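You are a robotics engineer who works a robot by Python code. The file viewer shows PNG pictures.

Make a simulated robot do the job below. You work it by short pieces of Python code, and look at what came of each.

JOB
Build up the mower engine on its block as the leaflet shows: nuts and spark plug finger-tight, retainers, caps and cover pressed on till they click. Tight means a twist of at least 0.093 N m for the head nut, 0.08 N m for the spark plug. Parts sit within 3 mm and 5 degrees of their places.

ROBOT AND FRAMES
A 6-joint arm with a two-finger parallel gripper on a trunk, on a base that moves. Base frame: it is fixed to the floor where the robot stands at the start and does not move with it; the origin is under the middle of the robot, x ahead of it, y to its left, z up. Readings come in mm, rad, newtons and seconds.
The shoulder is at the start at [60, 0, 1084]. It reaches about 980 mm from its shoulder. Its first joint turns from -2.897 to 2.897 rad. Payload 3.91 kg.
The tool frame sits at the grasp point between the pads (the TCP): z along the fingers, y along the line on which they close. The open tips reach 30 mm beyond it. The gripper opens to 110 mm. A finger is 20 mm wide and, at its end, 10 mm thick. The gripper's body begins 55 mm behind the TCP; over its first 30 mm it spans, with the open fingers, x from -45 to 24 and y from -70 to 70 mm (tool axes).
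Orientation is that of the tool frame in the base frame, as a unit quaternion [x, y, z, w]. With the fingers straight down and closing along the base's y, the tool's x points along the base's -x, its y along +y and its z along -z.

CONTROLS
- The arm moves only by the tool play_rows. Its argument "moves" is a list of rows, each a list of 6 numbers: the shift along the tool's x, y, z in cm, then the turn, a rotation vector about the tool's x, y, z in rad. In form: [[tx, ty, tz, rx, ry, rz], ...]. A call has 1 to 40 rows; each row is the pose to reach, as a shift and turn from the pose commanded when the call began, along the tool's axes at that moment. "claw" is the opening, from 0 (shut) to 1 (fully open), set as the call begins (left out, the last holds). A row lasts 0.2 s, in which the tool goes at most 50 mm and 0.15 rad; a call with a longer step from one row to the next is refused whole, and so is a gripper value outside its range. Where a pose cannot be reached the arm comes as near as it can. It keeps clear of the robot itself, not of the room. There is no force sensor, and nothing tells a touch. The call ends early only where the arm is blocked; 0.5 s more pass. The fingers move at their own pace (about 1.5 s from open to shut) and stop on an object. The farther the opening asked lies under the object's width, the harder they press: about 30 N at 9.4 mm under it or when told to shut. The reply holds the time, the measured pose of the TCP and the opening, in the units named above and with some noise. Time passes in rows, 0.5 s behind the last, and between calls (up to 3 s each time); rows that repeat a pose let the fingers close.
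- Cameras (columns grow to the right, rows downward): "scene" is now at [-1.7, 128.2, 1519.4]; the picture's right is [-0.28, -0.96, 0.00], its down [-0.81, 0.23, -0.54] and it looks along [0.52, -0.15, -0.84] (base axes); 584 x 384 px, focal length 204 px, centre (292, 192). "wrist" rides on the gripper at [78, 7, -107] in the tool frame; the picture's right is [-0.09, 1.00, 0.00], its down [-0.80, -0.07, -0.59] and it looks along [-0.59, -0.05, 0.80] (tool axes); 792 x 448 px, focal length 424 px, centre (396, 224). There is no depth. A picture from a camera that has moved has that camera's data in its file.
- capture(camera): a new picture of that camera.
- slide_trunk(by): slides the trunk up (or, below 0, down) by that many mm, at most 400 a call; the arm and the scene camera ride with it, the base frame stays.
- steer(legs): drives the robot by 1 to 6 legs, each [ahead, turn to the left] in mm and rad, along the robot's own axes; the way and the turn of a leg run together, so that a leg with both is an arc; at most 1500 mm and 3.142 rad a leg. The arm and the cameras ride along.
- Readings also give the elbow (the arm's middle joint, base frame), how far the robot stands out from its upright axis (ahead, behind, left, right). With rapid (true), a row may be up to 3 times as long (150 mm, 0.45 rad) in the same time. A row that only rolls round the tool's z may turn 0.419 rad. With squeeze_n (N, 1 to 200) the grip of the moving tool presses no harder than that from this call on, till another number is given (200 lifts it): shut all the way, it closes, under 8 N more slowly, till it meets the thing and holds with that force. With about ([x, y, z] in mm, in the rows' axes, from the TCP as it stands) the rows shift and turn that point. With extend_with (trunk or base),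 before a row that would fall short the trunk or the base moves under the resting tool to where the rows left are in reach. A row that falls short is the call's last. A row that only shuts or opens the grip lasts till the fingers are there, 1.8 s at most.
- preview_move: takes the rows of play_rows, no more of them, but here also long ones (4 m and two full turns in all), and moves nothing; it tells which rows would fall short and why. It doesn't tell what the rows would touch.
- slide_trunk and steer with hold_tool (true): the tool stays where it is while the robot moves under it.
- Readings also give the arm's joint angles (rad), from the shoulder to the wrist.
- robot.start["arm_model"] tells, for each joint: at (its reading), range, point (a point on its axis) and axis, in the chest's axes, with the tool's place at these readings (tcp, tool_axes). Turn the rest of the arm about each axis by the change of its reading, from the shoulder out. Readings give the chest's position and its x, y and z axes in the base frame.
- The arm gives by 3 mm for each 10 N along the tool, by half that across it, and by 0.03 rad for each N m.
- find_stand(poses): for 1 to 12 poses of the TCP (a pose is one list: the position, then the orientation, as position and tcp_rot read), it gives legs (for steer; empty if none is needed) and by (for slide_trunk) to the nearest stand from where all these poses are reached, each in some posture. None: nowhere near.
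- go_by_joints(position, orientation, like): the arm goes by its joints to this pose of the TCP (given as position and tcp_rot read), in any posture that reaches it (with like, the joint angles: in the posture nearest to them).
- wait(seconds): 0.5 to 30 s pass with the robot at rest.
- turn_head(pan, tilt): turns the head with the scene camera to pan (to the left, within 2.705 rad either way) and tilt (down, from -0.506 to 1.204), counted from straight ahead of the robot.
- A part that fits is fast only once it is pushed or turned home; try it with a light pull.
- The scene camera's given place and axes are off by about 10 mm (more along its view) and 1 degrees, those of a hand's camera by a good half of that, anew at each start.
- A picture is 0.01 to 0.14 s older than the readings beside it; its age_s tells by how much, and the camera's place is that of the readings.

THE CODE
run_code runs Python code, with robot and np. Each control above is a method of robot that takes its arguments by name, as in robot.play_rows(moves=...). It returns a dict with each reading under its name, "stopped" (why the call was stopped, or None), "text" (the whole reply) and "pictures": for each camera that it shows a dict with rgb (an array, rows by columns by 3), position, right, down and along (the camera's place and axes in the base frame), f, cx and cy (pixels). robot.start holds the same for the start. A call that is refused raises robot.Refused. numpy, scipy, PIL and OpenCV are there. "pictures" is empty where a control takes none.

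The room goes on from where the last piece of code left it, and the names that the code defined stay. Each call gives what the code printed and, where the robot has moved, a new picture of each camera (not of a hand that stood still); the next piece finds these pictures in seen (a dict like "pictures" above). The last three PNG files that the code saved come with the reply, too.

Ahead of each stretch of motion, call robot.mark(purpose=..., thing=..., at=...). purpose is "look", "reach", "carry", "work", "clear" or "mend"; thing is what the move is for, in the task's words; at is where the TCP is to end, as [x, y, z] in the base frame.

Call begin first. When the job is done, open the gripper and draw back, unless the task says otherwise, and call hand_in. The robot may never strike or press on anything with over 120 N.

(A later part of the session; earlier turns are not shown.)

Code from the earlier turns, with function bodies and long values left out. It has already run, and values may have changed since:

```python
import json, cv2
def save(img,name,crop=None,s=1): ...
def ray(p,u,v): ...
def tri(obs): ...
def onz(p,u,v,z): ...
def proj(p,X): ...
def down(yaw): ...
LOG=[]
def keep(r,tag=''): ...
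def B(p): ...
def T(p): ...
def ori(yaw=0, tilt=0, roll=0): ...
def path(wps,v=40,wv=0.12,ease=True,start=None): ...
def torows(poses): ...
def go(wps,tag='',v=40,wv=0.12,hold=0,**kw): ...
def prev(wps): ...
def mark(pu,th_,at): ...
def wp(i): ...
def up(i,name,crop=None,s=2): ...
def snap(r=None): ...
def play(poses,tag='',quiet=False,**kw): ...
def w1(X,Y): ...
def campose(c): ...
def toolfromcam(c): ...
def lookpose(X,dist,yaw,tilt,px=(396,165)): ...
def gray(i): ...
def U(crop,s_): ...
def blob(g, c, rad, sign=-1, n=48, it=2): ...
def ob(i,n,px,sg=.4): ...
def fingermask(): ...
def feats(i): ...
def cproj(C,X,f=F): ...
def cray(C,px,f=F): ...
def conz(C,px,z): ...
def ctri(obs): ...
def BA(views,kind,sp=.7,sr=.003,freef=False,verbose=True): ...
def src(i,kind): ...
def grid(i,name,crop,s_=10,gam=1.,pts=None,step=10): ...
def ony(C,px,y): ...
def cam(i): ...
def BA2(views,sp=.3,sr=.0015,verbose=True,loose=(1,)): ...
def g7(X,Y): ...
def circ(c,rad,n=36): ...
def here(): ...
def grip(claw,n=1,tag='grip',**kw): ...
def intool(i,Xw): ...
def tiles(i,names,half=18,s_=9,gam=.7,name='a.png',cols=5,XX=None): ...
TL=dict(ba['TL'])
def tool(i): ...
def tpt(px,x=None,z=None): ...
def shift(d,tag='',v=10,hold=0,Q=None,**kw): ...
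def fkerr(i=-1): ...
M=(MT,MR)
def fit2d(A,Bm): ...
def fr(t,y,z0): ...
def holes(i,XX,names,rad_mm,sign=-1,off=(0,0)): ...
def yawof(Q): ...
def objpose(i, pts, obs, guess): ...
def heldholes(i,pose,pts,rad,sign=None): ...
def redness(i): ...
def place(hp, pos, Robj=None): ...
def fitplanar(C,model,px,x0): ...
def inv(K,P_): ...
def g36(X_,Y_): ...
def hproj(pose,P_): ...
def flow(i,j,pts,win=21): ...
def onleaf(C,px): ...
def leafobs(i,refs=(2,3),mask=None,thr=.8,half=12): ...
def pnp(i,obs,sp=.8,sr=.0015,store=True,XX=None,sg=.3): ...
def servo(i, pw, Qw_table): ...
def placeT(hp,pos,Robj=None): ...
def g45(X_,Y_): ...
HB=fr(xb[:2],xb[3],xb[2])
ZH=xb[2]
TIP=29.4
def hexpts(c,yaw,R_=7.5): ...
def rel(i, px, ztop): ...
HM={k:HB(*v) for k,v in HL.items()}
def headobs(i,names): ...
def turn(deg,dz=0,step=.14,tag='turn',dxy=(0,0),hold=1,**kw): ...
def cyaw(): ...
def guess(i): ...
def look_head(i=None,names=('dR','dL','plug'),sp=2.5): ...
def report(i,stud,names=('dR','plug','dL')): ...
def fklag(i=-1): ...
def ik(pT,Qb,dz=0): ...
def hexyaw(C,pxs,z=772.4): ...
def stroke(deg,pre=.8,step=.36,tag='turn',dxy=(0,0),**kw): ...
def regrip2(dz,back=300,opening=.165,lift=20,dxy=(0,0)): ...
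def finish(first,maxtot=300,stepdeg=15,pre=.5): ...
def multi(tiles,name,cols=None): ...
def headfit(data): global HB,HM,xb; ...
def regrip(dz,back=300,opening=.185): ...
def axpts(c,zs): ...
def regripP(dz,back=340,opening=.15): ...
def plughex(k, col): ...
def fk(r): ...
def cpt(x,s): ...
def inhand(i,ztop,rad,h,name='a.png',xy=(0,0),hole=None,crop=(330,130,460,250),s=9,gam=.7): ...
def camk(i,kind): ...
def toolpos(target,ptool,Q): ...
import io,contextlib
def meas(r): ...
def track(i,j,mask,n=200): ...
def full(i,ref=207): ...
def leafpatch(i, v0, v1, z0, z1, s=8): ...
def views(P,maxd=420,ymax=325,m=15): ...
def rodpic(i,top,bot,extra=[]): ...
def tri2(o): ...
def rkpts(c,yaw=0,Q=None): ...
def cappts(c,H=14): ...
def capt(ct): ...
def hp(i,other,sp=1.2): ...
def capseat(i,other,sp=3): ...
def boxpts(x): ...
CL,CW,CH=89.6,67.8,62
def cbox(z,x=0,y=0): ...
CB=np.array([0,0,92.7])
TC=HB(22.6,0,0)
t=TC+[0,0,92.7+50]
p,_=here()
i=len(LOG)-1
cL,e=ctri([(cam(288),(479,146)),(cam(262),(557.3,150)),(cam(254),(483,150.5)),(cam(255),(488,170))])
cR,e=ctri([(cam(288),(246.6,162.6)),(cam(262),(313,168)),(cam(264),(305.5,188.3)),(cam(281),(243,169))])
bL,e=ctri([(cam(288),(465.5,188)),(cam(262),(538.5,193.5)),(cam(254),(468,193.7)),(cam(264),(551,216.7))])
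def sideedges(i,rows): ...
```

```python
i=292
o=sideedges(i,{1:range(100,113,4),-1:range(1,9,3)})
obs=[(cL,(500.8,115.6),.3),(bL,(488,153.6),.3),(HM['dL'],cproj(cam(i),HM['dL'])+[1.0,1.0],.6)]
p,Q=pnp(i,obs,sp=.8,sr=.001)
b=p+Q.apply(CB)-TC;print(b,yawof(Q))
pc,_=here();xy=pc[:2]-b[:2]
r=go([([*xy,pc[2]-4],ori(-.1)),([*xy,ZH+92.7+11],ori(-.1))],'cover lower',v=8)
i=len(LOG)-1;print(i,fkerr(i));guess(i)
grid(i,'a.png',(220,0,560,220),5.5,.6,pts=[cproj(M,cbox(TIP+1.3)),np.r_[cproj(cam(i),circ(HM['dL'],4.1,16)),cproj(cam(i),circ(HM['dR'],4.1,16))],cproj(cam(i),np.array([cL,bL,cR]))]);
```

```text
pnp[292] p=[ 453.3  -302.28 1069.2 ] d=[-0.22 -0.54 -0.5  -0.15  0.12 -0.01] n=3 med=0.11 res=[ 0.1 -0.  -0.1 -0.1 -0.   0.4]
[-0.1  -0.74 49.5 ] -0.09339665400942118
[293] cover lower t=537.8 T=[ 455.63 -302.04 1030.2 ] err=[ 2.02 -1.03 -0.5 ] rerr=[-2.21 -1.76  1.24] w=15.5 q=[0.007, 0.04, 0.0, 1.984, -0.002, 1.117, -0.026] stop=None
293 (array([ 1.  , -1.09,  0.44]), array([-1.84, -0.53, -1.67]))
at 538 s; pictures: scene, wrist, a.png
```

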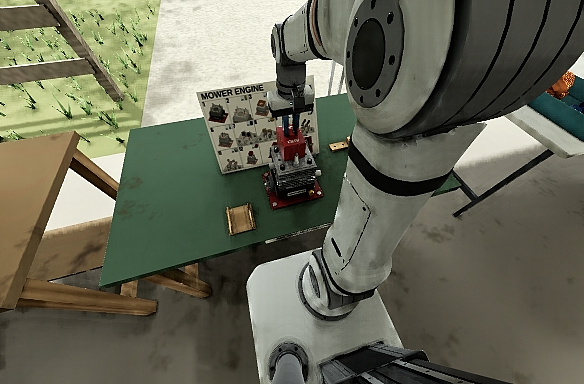

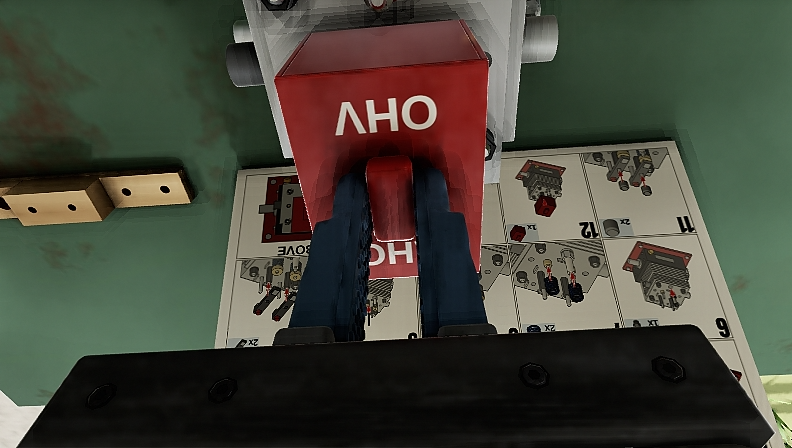

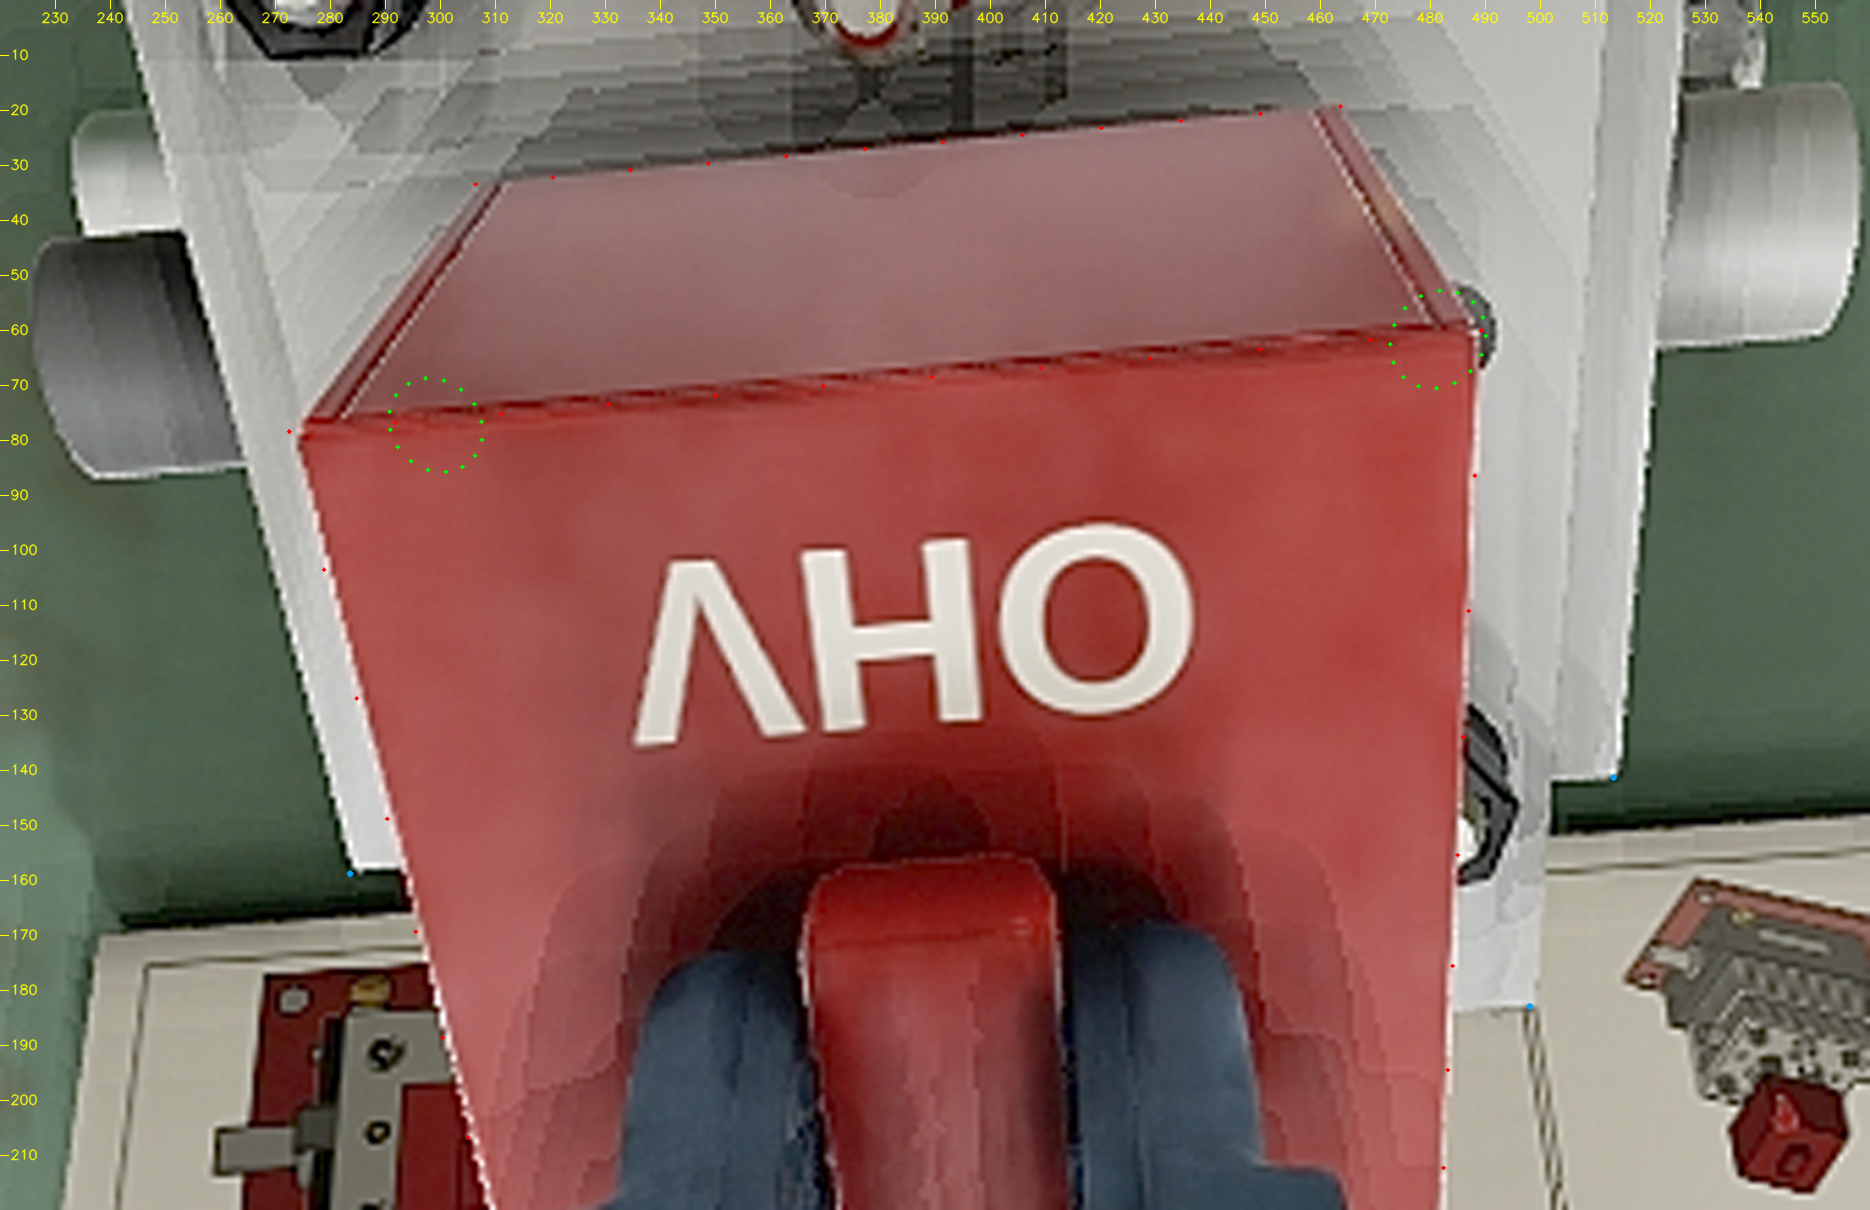

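```python
def covpose(i,extra,sp=1.0):
    guess(i)
    for _ in range(2):
        o=sideedges(i,{1:list(range(68,136,5)),-1:list(range(2,18,4))+list(range(92,154,6))})
        obs=list(extra)
        for sgn,y,x,xp,P_ in o:
            q=cproj(cam(i),P_);obs.append((P_,(x+(q[1]-y-.5)*(-.08 if sgn>0 else .25),q[1]),1.2))
        with contextlib.redirect_stdout(io.StringIO()): p,Q=pnp(i,obs,sp=sp,sr=.002)
    b=p+Q.apply(CB)-TC;dz=p[2]-T(LOG[i][1]['cmd'][0])[2]
    print(f'[{i}] cover rim {b} yaw {yawof(Q):.2f} dz {dz:.2f} n={len(o)} res',[np.round(cproj(cam(i),a[0])-a[1],1).tolist() for a in extra]);return b,dz
b,dz=covpose(293,[(cL,(514,141.3),.3),(cR,(284.3,158.3),.3),(bL,(498.6,183),.3)])
pc,_=here();xy=pc[:2]-b[:2]
r=go([([*xy,pc[2]-2],ori(-.05)),([*xy,pc[2]-b[2]-1],ori(-.05))],'cover down',v=2.5)
i=len(LOG)-1;print(i,fkerr(i));guess(i)
grid(i,'a.png',(220,0,560,220),5.5,.6,pts=[cproj(M,cbox(TIP+1.3)),np.r_[cproj(cam(i),circ(HM['dL'],4.1,16)),cproj(cam(i),circ(HM['dR'],4.1,16))],cproj(cam(i),np.array([cL,bL,cR]))]);
```

```text
[293] cover rim [ 0.67 -0.36 11.56] yaw -0.13 dz 0.56 n=29 res [[0.0, 0.1], [0.1, 0.2], [0.1, -0.1]]
[294] cover down t=539.2 T=[ 453.56 -301.25 1024.5 ] err=[ 0.61 -0.6   6.36] rerr=[-4.65 -5.5   0.37] w=15.5 q=[0.002, 0.04, 0.0, 2.002, -0.005, 1.094, -0.021] stop=None
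294 (array([0.31, 0.08, 7.25]), array([-4.84, -6.56, -1.14]))
at 539 s; pictures: scene, wrist, a.png
```

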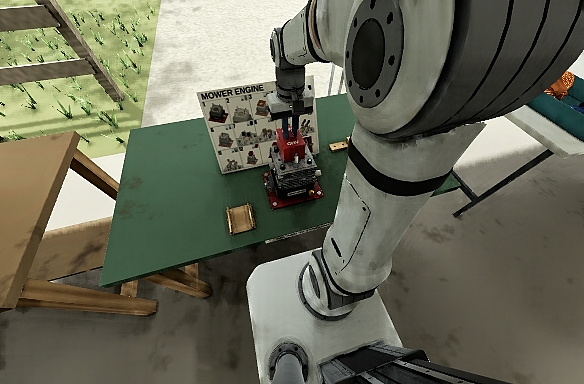

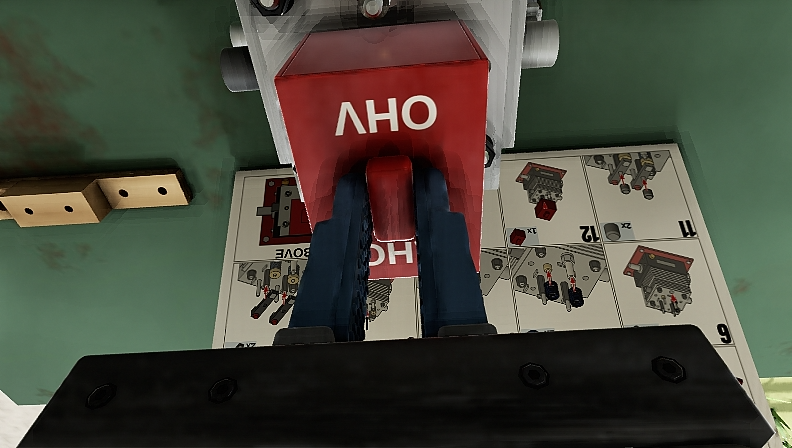

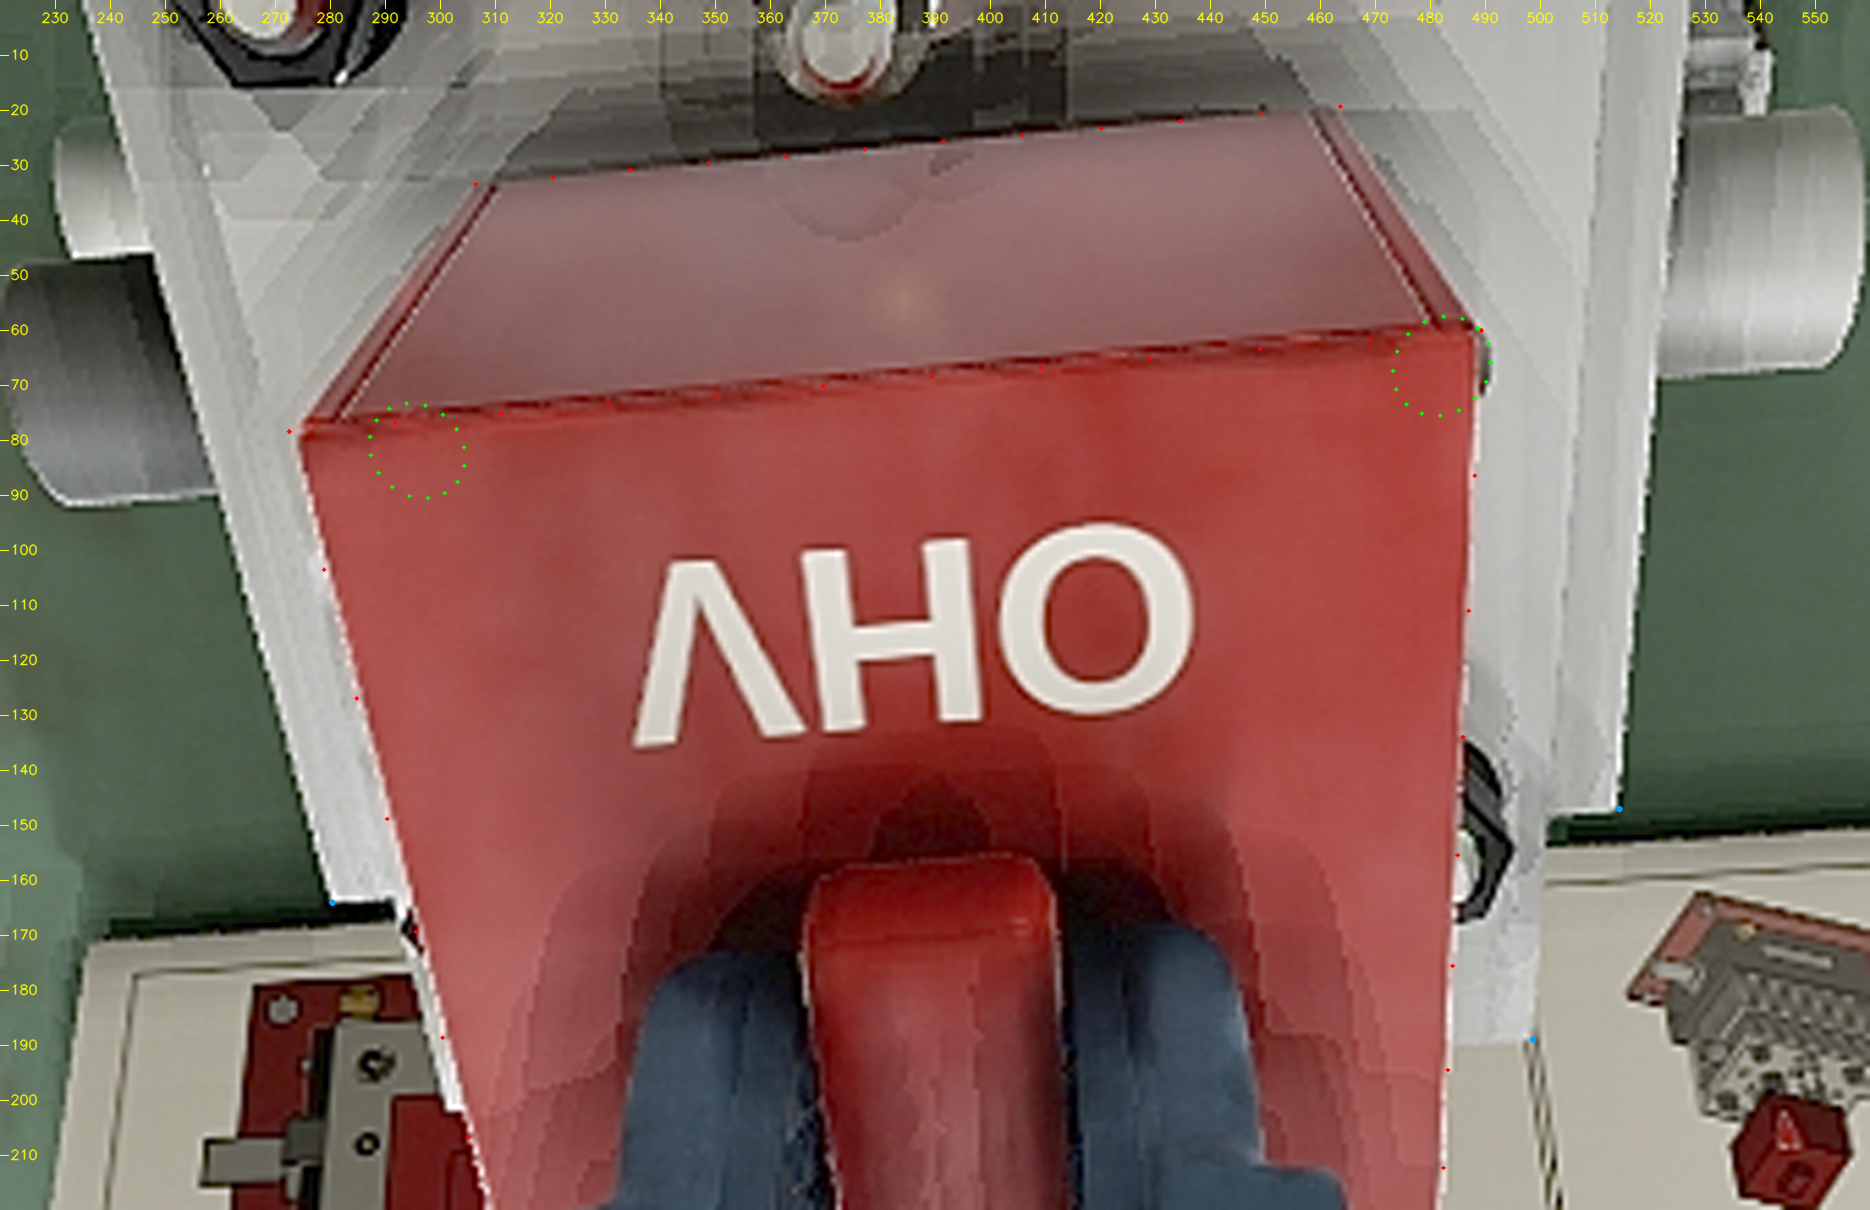

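```python
b,dz=covpose(294,[(cL,(514,147.3),.3),(cR,(280,164),.3),(bL,(498.3,189.2),.3)],sp=4)
for k in (237,238,240,247,248,249,250,235,236,246,239):
    guess(k)
    with contextlib.redirect_stdout(io.StringIO()):
        g=gray(k);obs=[]
        for n,rad in (('postL',None),('postR',None),('stemL',None),('stemR',None)):
            c=cproj(cam(k),HM[n]);d=np.linalg.norm(cam(k)[0]-HM[n])
            if 12<c[1]<300 and abs(c[0]-390)>30: obs.append((HM[n],blob(g,c,2.05*424/d,sign=1)[0],.3))
        pnp(k,obs,sp=.7)
ts=[]
def lugtile(k,P_,hw=34,hh=24,s=7):
    c=cproj(cam(k),P_);t=grid(k,None,(c[0]-hw,c[1]-hh,c[0]+hw,c[1]+hh),s,1.3);cv2.putText(t,f'{k}',(60,t.shape[0]-8),0,.7,(255,0,255),2);return t
for k in (240,247,237,234): ts.append(lugtile(k,HB(63.5,0,3)))
for k in (288,264,256,41): ts.append(lugtile(k,HB(-18,0,3)))
for k in (237,238,240,234): ts.append(lugtile(k,HB(54,-29.5,3)))
for k in (248,247,245,149): ts.append(lugtile(k,HB(54,29.5,3) if k!=149 else HB(54,-29.5,3)))
multi(ts,'a.png',4)
```

```text
[294] cover rim [0.11 0.87 5.86] yaw -0.06 dz 7.42 n=29 res [[-0.0, -0.0], [0.2, 0.1], [-0.0, -0.1]]
at 539 s; pictures: a.png
```

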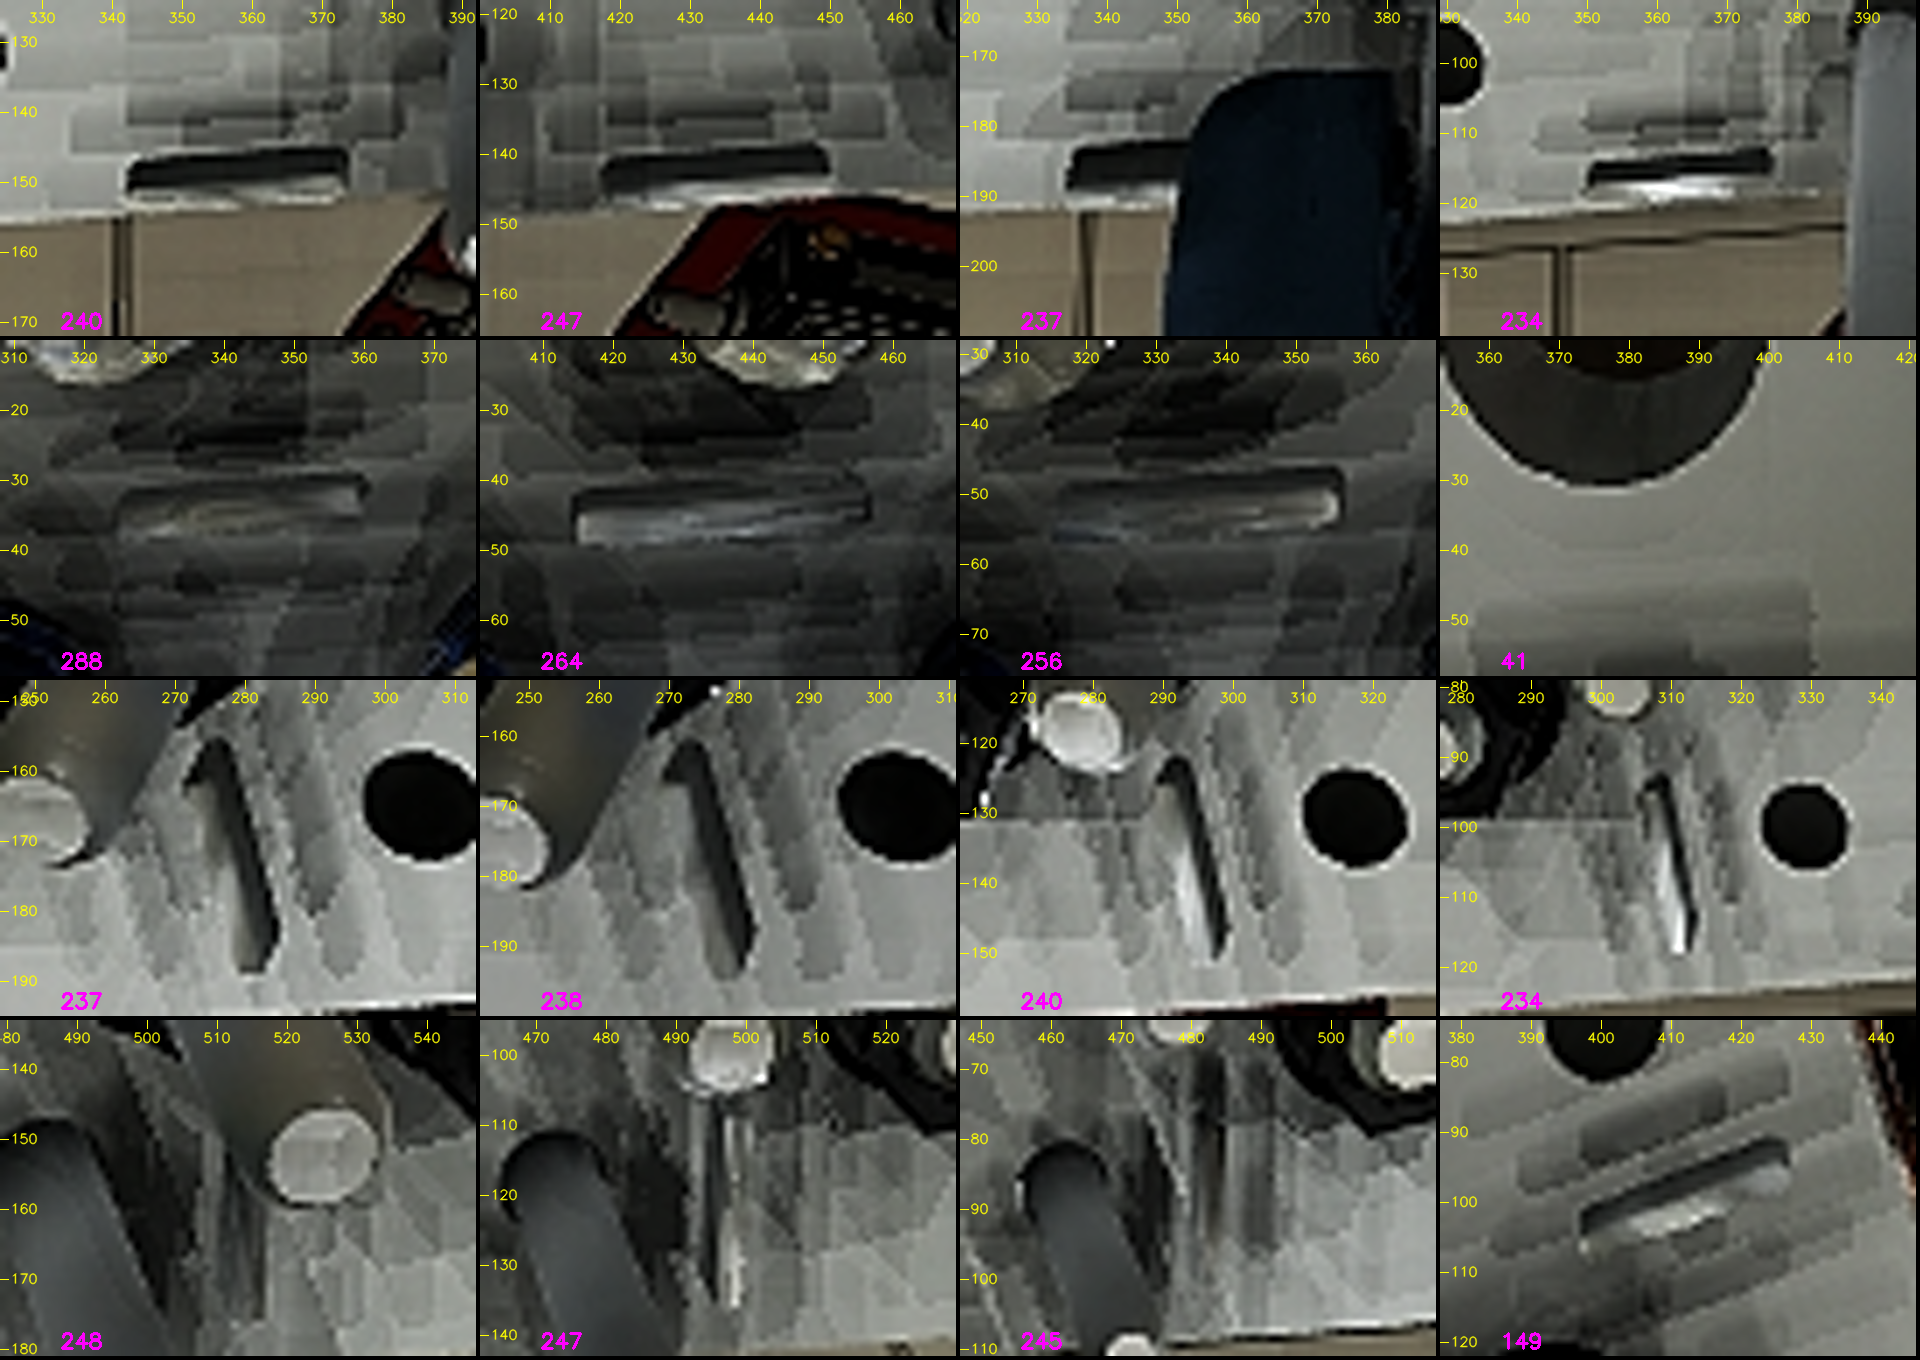

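```python
def hb(k,px,z): return inv(HB,conz(cam(k),px,ZH+z)).round(2)
print('back base',hb(240,(358,145.6),0),hb(247,(434,139.4),0),hb(234,(363,113.1),0),hb(237,(345,182.6),0))
for z in (4,5,6): print(z,'back top front',hb(240,(358,150.2),z),hb(247,(434,144.4),z),hb(237,(345,188.2),z),' rear',hb(240,(358,153),z),hb(237,(345,191.7),z))
print('front base',hb(288,(343,30.3),0),hb(264,(436,40),0),hb(256,(336,47),0))
for z in (4,5,6): print(z,'front top rear',hb(288,(343,37),z),hb(264,(436,47.6),z),hb(256,(336,55.6),z))
print('right base inner',hb(237,(284.7,182),0),hb(237,(278.2,156.5),0),hb(238,(282.5,187),0),hb(240,(299.3,146),0))
for z in (4,5,6): print(z,'right top outer',hb(237,(278.3,187.5),z),hb(237,(271.3,163),z),hb(238,(275.8,193.5),z))
print('left base inner',hb(247,(493.7,110),0),hb(247,(493.7,130),0),hb(248,(510.3,165),0))
for z in (4,5,6): print(z,'left top outer',hb(247,(500,112),z),hb(247,(499.8,134),z),hb(248,(517,170),z))
def boxe(u0,u1,v0,v1,h): return np.array([HB(u,v,z) for u in (u0,u1) for v in (v0,v1) for z in (0,h)])
ts=[]
for k,bx in [(240,(62.9,64.9,-8,8,5)),(237,(62.9,64.9,-8,8,5)),(264,(-19.7,-17.7,-8,8,5)),(256,(-19.7,-17.7,-8,8,5)),(237,(47,61,-31.3,-29.3,5)),(247,(47,61,29.3,31.3,5))]:
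    P_=boxe(*bx);c=cproj(cam(k),P_.mean(0));ts.append(grid(k,None,(c[0]-27,c[1]-22,c[0]+27,c[1]+22),12,1.,pts=[cproj(cam(k),P_[::2]),cproj(cam(k),P_[1::2])]))
multi(ts,'a.png',3)
```

```text
back base [63.4  -0.18  0.  ] [63.38  0.38  0.  ] [63.56 -0.17  0.  ] [63.45 -3.54  0.  ]
4 back top front [63.98  0.03  4.  ] [64.14  0.07  4.  ] [63.88 -3.21  4.  ]  rear [65.5  -0.17  4.  ] [65.61 -3.48  4.  ]
5 back top front [63.5   0.17  5.  ] [63.66  0.02  5.  ] [63.28 -3.03  5.  ]  rear [65.01 -0.03  5.  ] [65.01 -3.29  5.  ]
6 back top front [63.01  0.31  6.  ] [63.18 -0.04  6.  ] [62.69 -2.84  6.  ]  rear [64.52  0.11  6.  ] [64.4 -3.1  6. ]
front base [-18.79   0.09   0.  ] [-18.82   0.54   0.  ] [-19.01  -0.15   0.  ]
4 front top rear [-16.85   0.2    4.  ] [-17.07   0.21   4.  ] [-16.89  -0.     4.  ]
5 front top rear [-17.06   0.34   5.  ] [-17.32   0.14   5.  ] [-17.15   0.16   5.  ]
6 front top rear [-17.27   0.48   6.  ] [-17.57   0.07   6.  ] [-17.4    0.31   6.  ]
right base inner [ 61.07 -29.54   0.  ] [ 48.79 -29.37   0.  ] [ 60.87 -29.47   0.  ] [ 61.23 -29.63   0.  ]
4 right top outer [ 61.26 -31.5    4.  ] [ 49.53 -31.51   4.  ] [ 61.45 -31.59   4.  ]
5 right top outer [ 60.69 -31.12   5.  ] [ 49.02 -31.14   5.  ] [ 60.85 -31.2    5.  ]
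6 right top outer [ 60.11 -30.75   6.  ] [ 48.52 -30.77   6.  ] [ 60.26 -30.82   6.  ]
left base inner [50.61 28.94  0.  ] [60.77 29.49  0.  ] [59.   29.47  0.  ]
4 left top outer [50.21 31.09  4.  ] [61.24 31.68  4.  ] [59.27 31.32  4.  ]
5 left top outer [49.8  30.87  5.  ] [60.77 31.46  5.  ] [58.7  31.04  5.  ]
6 left top outer [49.39 30.65  6.  ] [60.31 31.24  6.  ] [58.12 30.77  6.  ]
at 539 s; pictures: a.png
```

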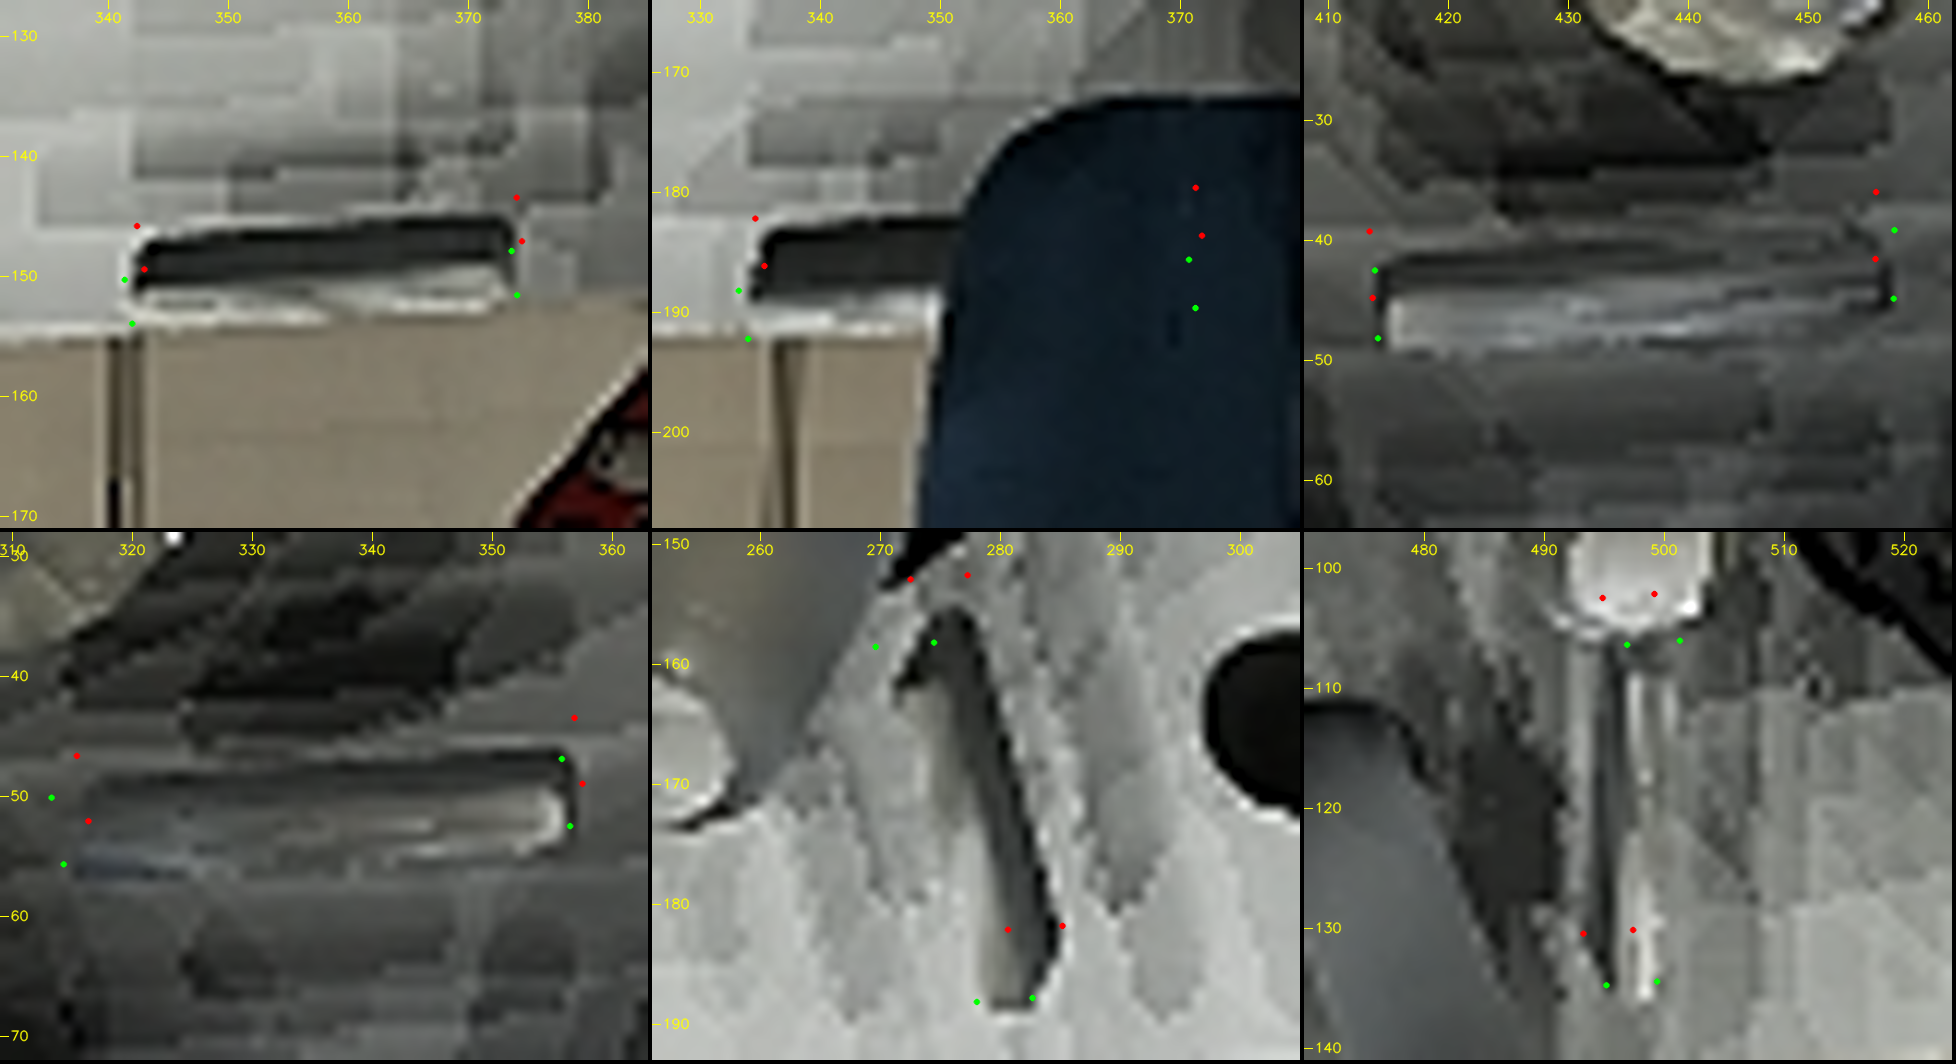

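```python
TC=HB(23,0,0)
def redness(i):
    im=wp(i)['rgb'].astype(float);return im[...,0]-(im[...,1]+im[...,2])/2
def covedges(i):
    Rr=redness(i);pts={}
    def cross(v):
        a=np.median(v[:2]);b=np.median(v[-3:]);m=(a+b)/2
        for k in range(len(v)-1):
            if (v[k]-m)*(v[k+1]-m)<=0 and v[k]!=v[k+1]: return k+.5+(m-v[k])/(v[k+1]-v[k])
    pts['front']=[(x+.5,y0+cross(Rr[y0:y0+10,x])) for x in range(315,456,5) for y0 in [int(round(33.3-(x-306)*.089))-5]]
    pts['right']=[(x0+cross(Rr[y,x0:x0+9]),y+.5) for y in range(36,72,2) for x0 in [int(round(306-(y-33.5)*.74))-5]]
    pts['left']=[(x0+1-cross(Rr[y,x0:x0-9:-1]),y+.5) for y in range(22,54,2) for x0 in [int(round(463.3+(y-19.3)*.62))+4]]
    L={k:np.polyfit(*(np.array(v).T if k=='front' else np.array(v).T[::-1]),1) for k,v in pts.items()}
    out=[]
    for s in ('right','left'):
        a,b=L['front'];c,d=L[s];y=(a*d+b)/(1-a*c);out.append(np.array([c*y+d,y]))
    return out
for k in (292,293,294):
    cr,cl=covedges(k);a=tpt(cr,z=92.7);b=tpt(cl,z=92.7);print(k,cr,cl,a,b,'W',np.linalg.norm(a-b))
    p,Q=TL[k];A=inv(HB,p+Q.apply(a));B2=inv(HB,p+Q.apply(b));print('   ',A,B2,(A+B2)/2)
print(here()[0],[T(LOG[k][1]['cmd'][0]) for k in (292,293,294)],[TL[k][0] for k in (292,293,294)])
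```

```text
292 [307.12  33.45] [463.68  19.19] [ 44.8  -33.63  92.7 ] [44.87 33.88 92.7 ] W 67.50790836353663
    [-22.28 -34.39  49.51] [-22.38  33.12  49.37] [-22.33  -0.63  49.44]
293 [306.86  33.56] [463.67  19.18] [ 44.76 -33.75  92.7 ] [44.87 33.87 92.7 ] W 67.62515398785305
    [-21.5  -34.1   11.61] [-21.6   33.52  11.43] [-21.55  -0.29  11.52]
294 [306.01  33.83] [463.06  19.52] [ 44.69 -34.14  92.7 ] [44.76 33.62 92.7 ] W 67.75873632832723
    [-21.94 -33.32   5.75] [-22.09  34.44   5.41] [-22.01   0.56   5.58]
[ 452.94 -300.65 1018.14] [array([ 453.51, -301.74, 1069.7 ]), array([ 453.61, -301.  , 1030.7 ]), array([ 452.94, -300.65, 1018.14])] [array([ 453.3 , -302.28, 1069.2 ]), array([ 454.1 , -301.85, 1031.27]), array([ 453.05, -300.39, 1025.56])]
at 539 s; pictures: none, as the robot has not moved
```

```python
pc,_=here();xy=pc[:2]+[.35,-.65]
mark('mend','cover',TC+[0,0,92.7])
r=go([([pc[0],pc[1],1025.8],ori(-.05)),([*xy,1026.3],ori(-.05))],'cover recentre',v=2.5)
i=len(LOG)-1;print(i,fkerr(i))
def corner(i,P_,sx,sy):
    # bright corner of the head, pointing (sx,sy) in the picture: meet of its two edges
    g=gray(i).astype(float);c=cproj(cam(i),P_);x,y=int(round(c[0])),int(round(c[1]))
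    def e1(v):
        d=np.abs(np.diff(v));m=np.argmax(d);lo=max(m-1,0);w=d[lo:m+2];return 1+(np.arange(lo,lo+len(w))*w).sum()/w.sum()
    xs=[x-sx*k for k in range(3,8)];ys=[y-4+e1(g[y-4:y+5,a]) for a in xs]
    ym=np.mean(ys)-.07*(c[0]-np.mean(xs)-.5)
    yy=[y-sy*k for k in range(3,9)];xx=[x-5+e1(g[a,x-5:x+6]) for a in yy]
    xm=np.mean(xx)+(-.08 if sx>0 else .25)*(ym-np.mean(yy)-.5)
    return (xm,ym)
def covnow(i,sp=1.5):
    guess(i);ex=[(cL,corner(i,cL,1,1),.3),(cR,corner(i,cR,-1,1),.3),(bL,corner(i,bL,1,1),.4)]
    b,dz=covpose(i,ex,sp)
    cr,cl=covedges(i);p,Q=TL[i];A=inv(HB,p+Q.apply(tpt(cr,z=92.7)));B2=inv(HB,p+Q.apply(tpt(cl,z=92.7)))
    m=(A+B2)/2-[-21.65,0,0];print('    rim off',m,'yaw',np.degrees(np.arctan2(A[0]-B2[0],B2[1]-A[1])).round(2),'z r/l',A[2].round(2),B2[2].round(2),'px',cr,cl);return m,dz
covnow(293);covnow(294,4);m,dz=covnow(i)
```

```text
[295] cover recentre t=540.5 T=[ 454.23 -302.33 1025.  ] err=[ 0.94 -1.03 -1.3 ] rerr=[0.23 1.99 0.37] w=15.5 q=[0.007, 0.04, 0.0, 1.997, -0.002, 1.105, -0.028] stop=None
295 (array([-0.57, -0.74,  0.27]), array([-1.74,  0.57, -0.52]))
[293] cover rim [ 0.35 -0.43 11.34] yaw -0.14 dz 0.34 n=29 res [[-0.0, -0.1], [0.2, 0.2], [-0.2, 0.2]]
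    rim off [ 0.18 -0.35 11.31] yaw 0.08 z r/l 11.39 11.23 px [306.86  33.56] [463.67  19.18]
[294] cover rim [-0.37  0.85  5.84] yaw -0.07 dz 7.40 n=29 res [[0.1, -0.2], [0.1, -0.0], [-0.3, 0.1]]
    rim off [-0.44  0.55  5.56] yaw 0.11 z r/l 5.73 5.39 px [306.01  33.83] [463.06  19.52]
[295] cover rim [-0.97 -0.19  6.19] yaw -0.04 dz -0.40 n=29 res [[0.3, -0.3], [0.1, -0.1], [-0.5, -0.0]]
    rim off [-1.08 -0.5   6.24] yaw 0.11 z r/l 6.31 6.17 px [306.18  33.68] [462.92  19.5 ]
at 540 s; pictures: scene, wrist
```

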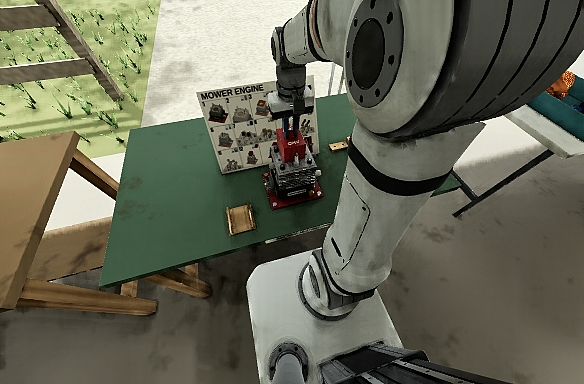

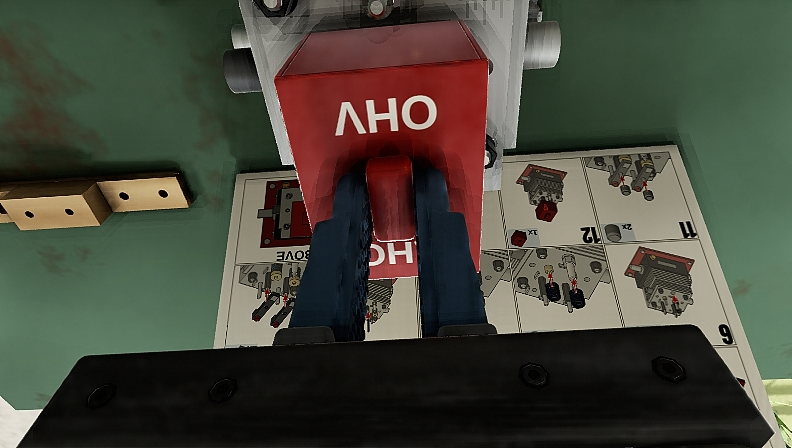

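```python
xy=np.array([453.8,-300.95])
r=go([([*xy,1026.0],ori(-.1)),([*xy,1023.2],ori(-.1))],'cover try',v=1.2)
i=len(LOG)-1;print(i,fkerr(i));m,dz=covnow(i,2.5)
```

```text
[296] cover try t=541.5 T=[ 454.4  -302.06 1023.  ] err=[ 0.6  -1.11 -0.2 ] rerr=[0.   0.   1.24] w=15.5 q=[0.005, 0.045, 0.0, 1.998, -0.002, 1.098, -0.026] stop=None
296 (array([ 0.34, -0.31,  1.01]), array([-1.86, -0.42,  0.36]))
[296] cover rim [0.09 0.09 3.91] yaw -0.03 dz 0.41 n=29 res [[-0.1, -0.2], [-0.0, 0.0], [-0.1, -0.2]]
    rim off [-0.   -0.23  3.91] yaw 0.15 z r/l 3.99 3.82 px [306.11  33.79] [463.    19.49]
at 542 s; pictures: scene, wrist
```

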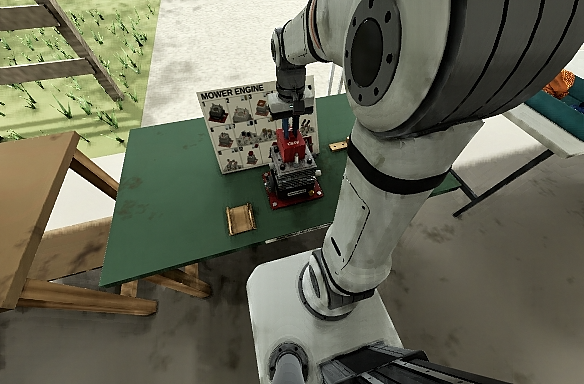

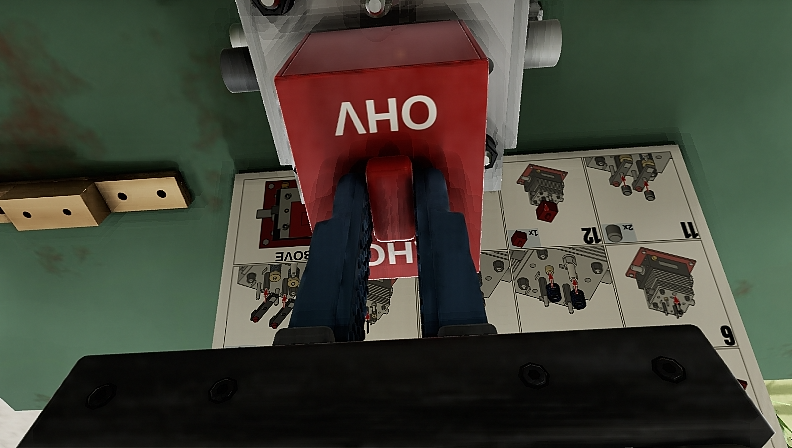

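```python
mark('work','cover',TC+[0,0,92.7])
r=go([([*xy,1011.2],ori(-.1))],'press',v=1.5,hold=2)
i=len(LOG)-1;print(i,fkerr(i));m,dz=covnow(i,5)
grid(i,'a.png',(220,0,560,220),5.5,.6,pts=[cproj(M,cbox(TIP+1.3)),cproj(cam(i),np.array([HB(-21.65,v,0) for v in np.linspace(-33.8,33.8,9)])),cproj(cam(i),np.array([cL,bL,cR]))]);
```

```text
[297] press t=544.0 T=[ 455.57 -303.66 1019.3 ] err=[ 1.77 -2.71  8.1 ] rerr=[-0.23 -1.99 -0.74] w=15.5 q=[0.007, 0.052, 0.0, 2.004, -0.002, 1.086, -0.028] stop=None
297 (array([ 1.05, -1.14,  8.68]), array([-1.82, -0.64,  0.38]))
[297] cover rim [ 0.37 -0.09  0.1 ] yaw -0.04 dz 8.60 n=29 res [[0.2, -0.2], [0.1, 0.1], [-0.5, -0.0]]
    rim off [ 0.37 -0.07  0.08] yaw 0.06 z r/l 0.16 0.01 px [306.64  33.83] [464.05  19.73]
at 544 s; pictures: scene, wrist, a.png
```

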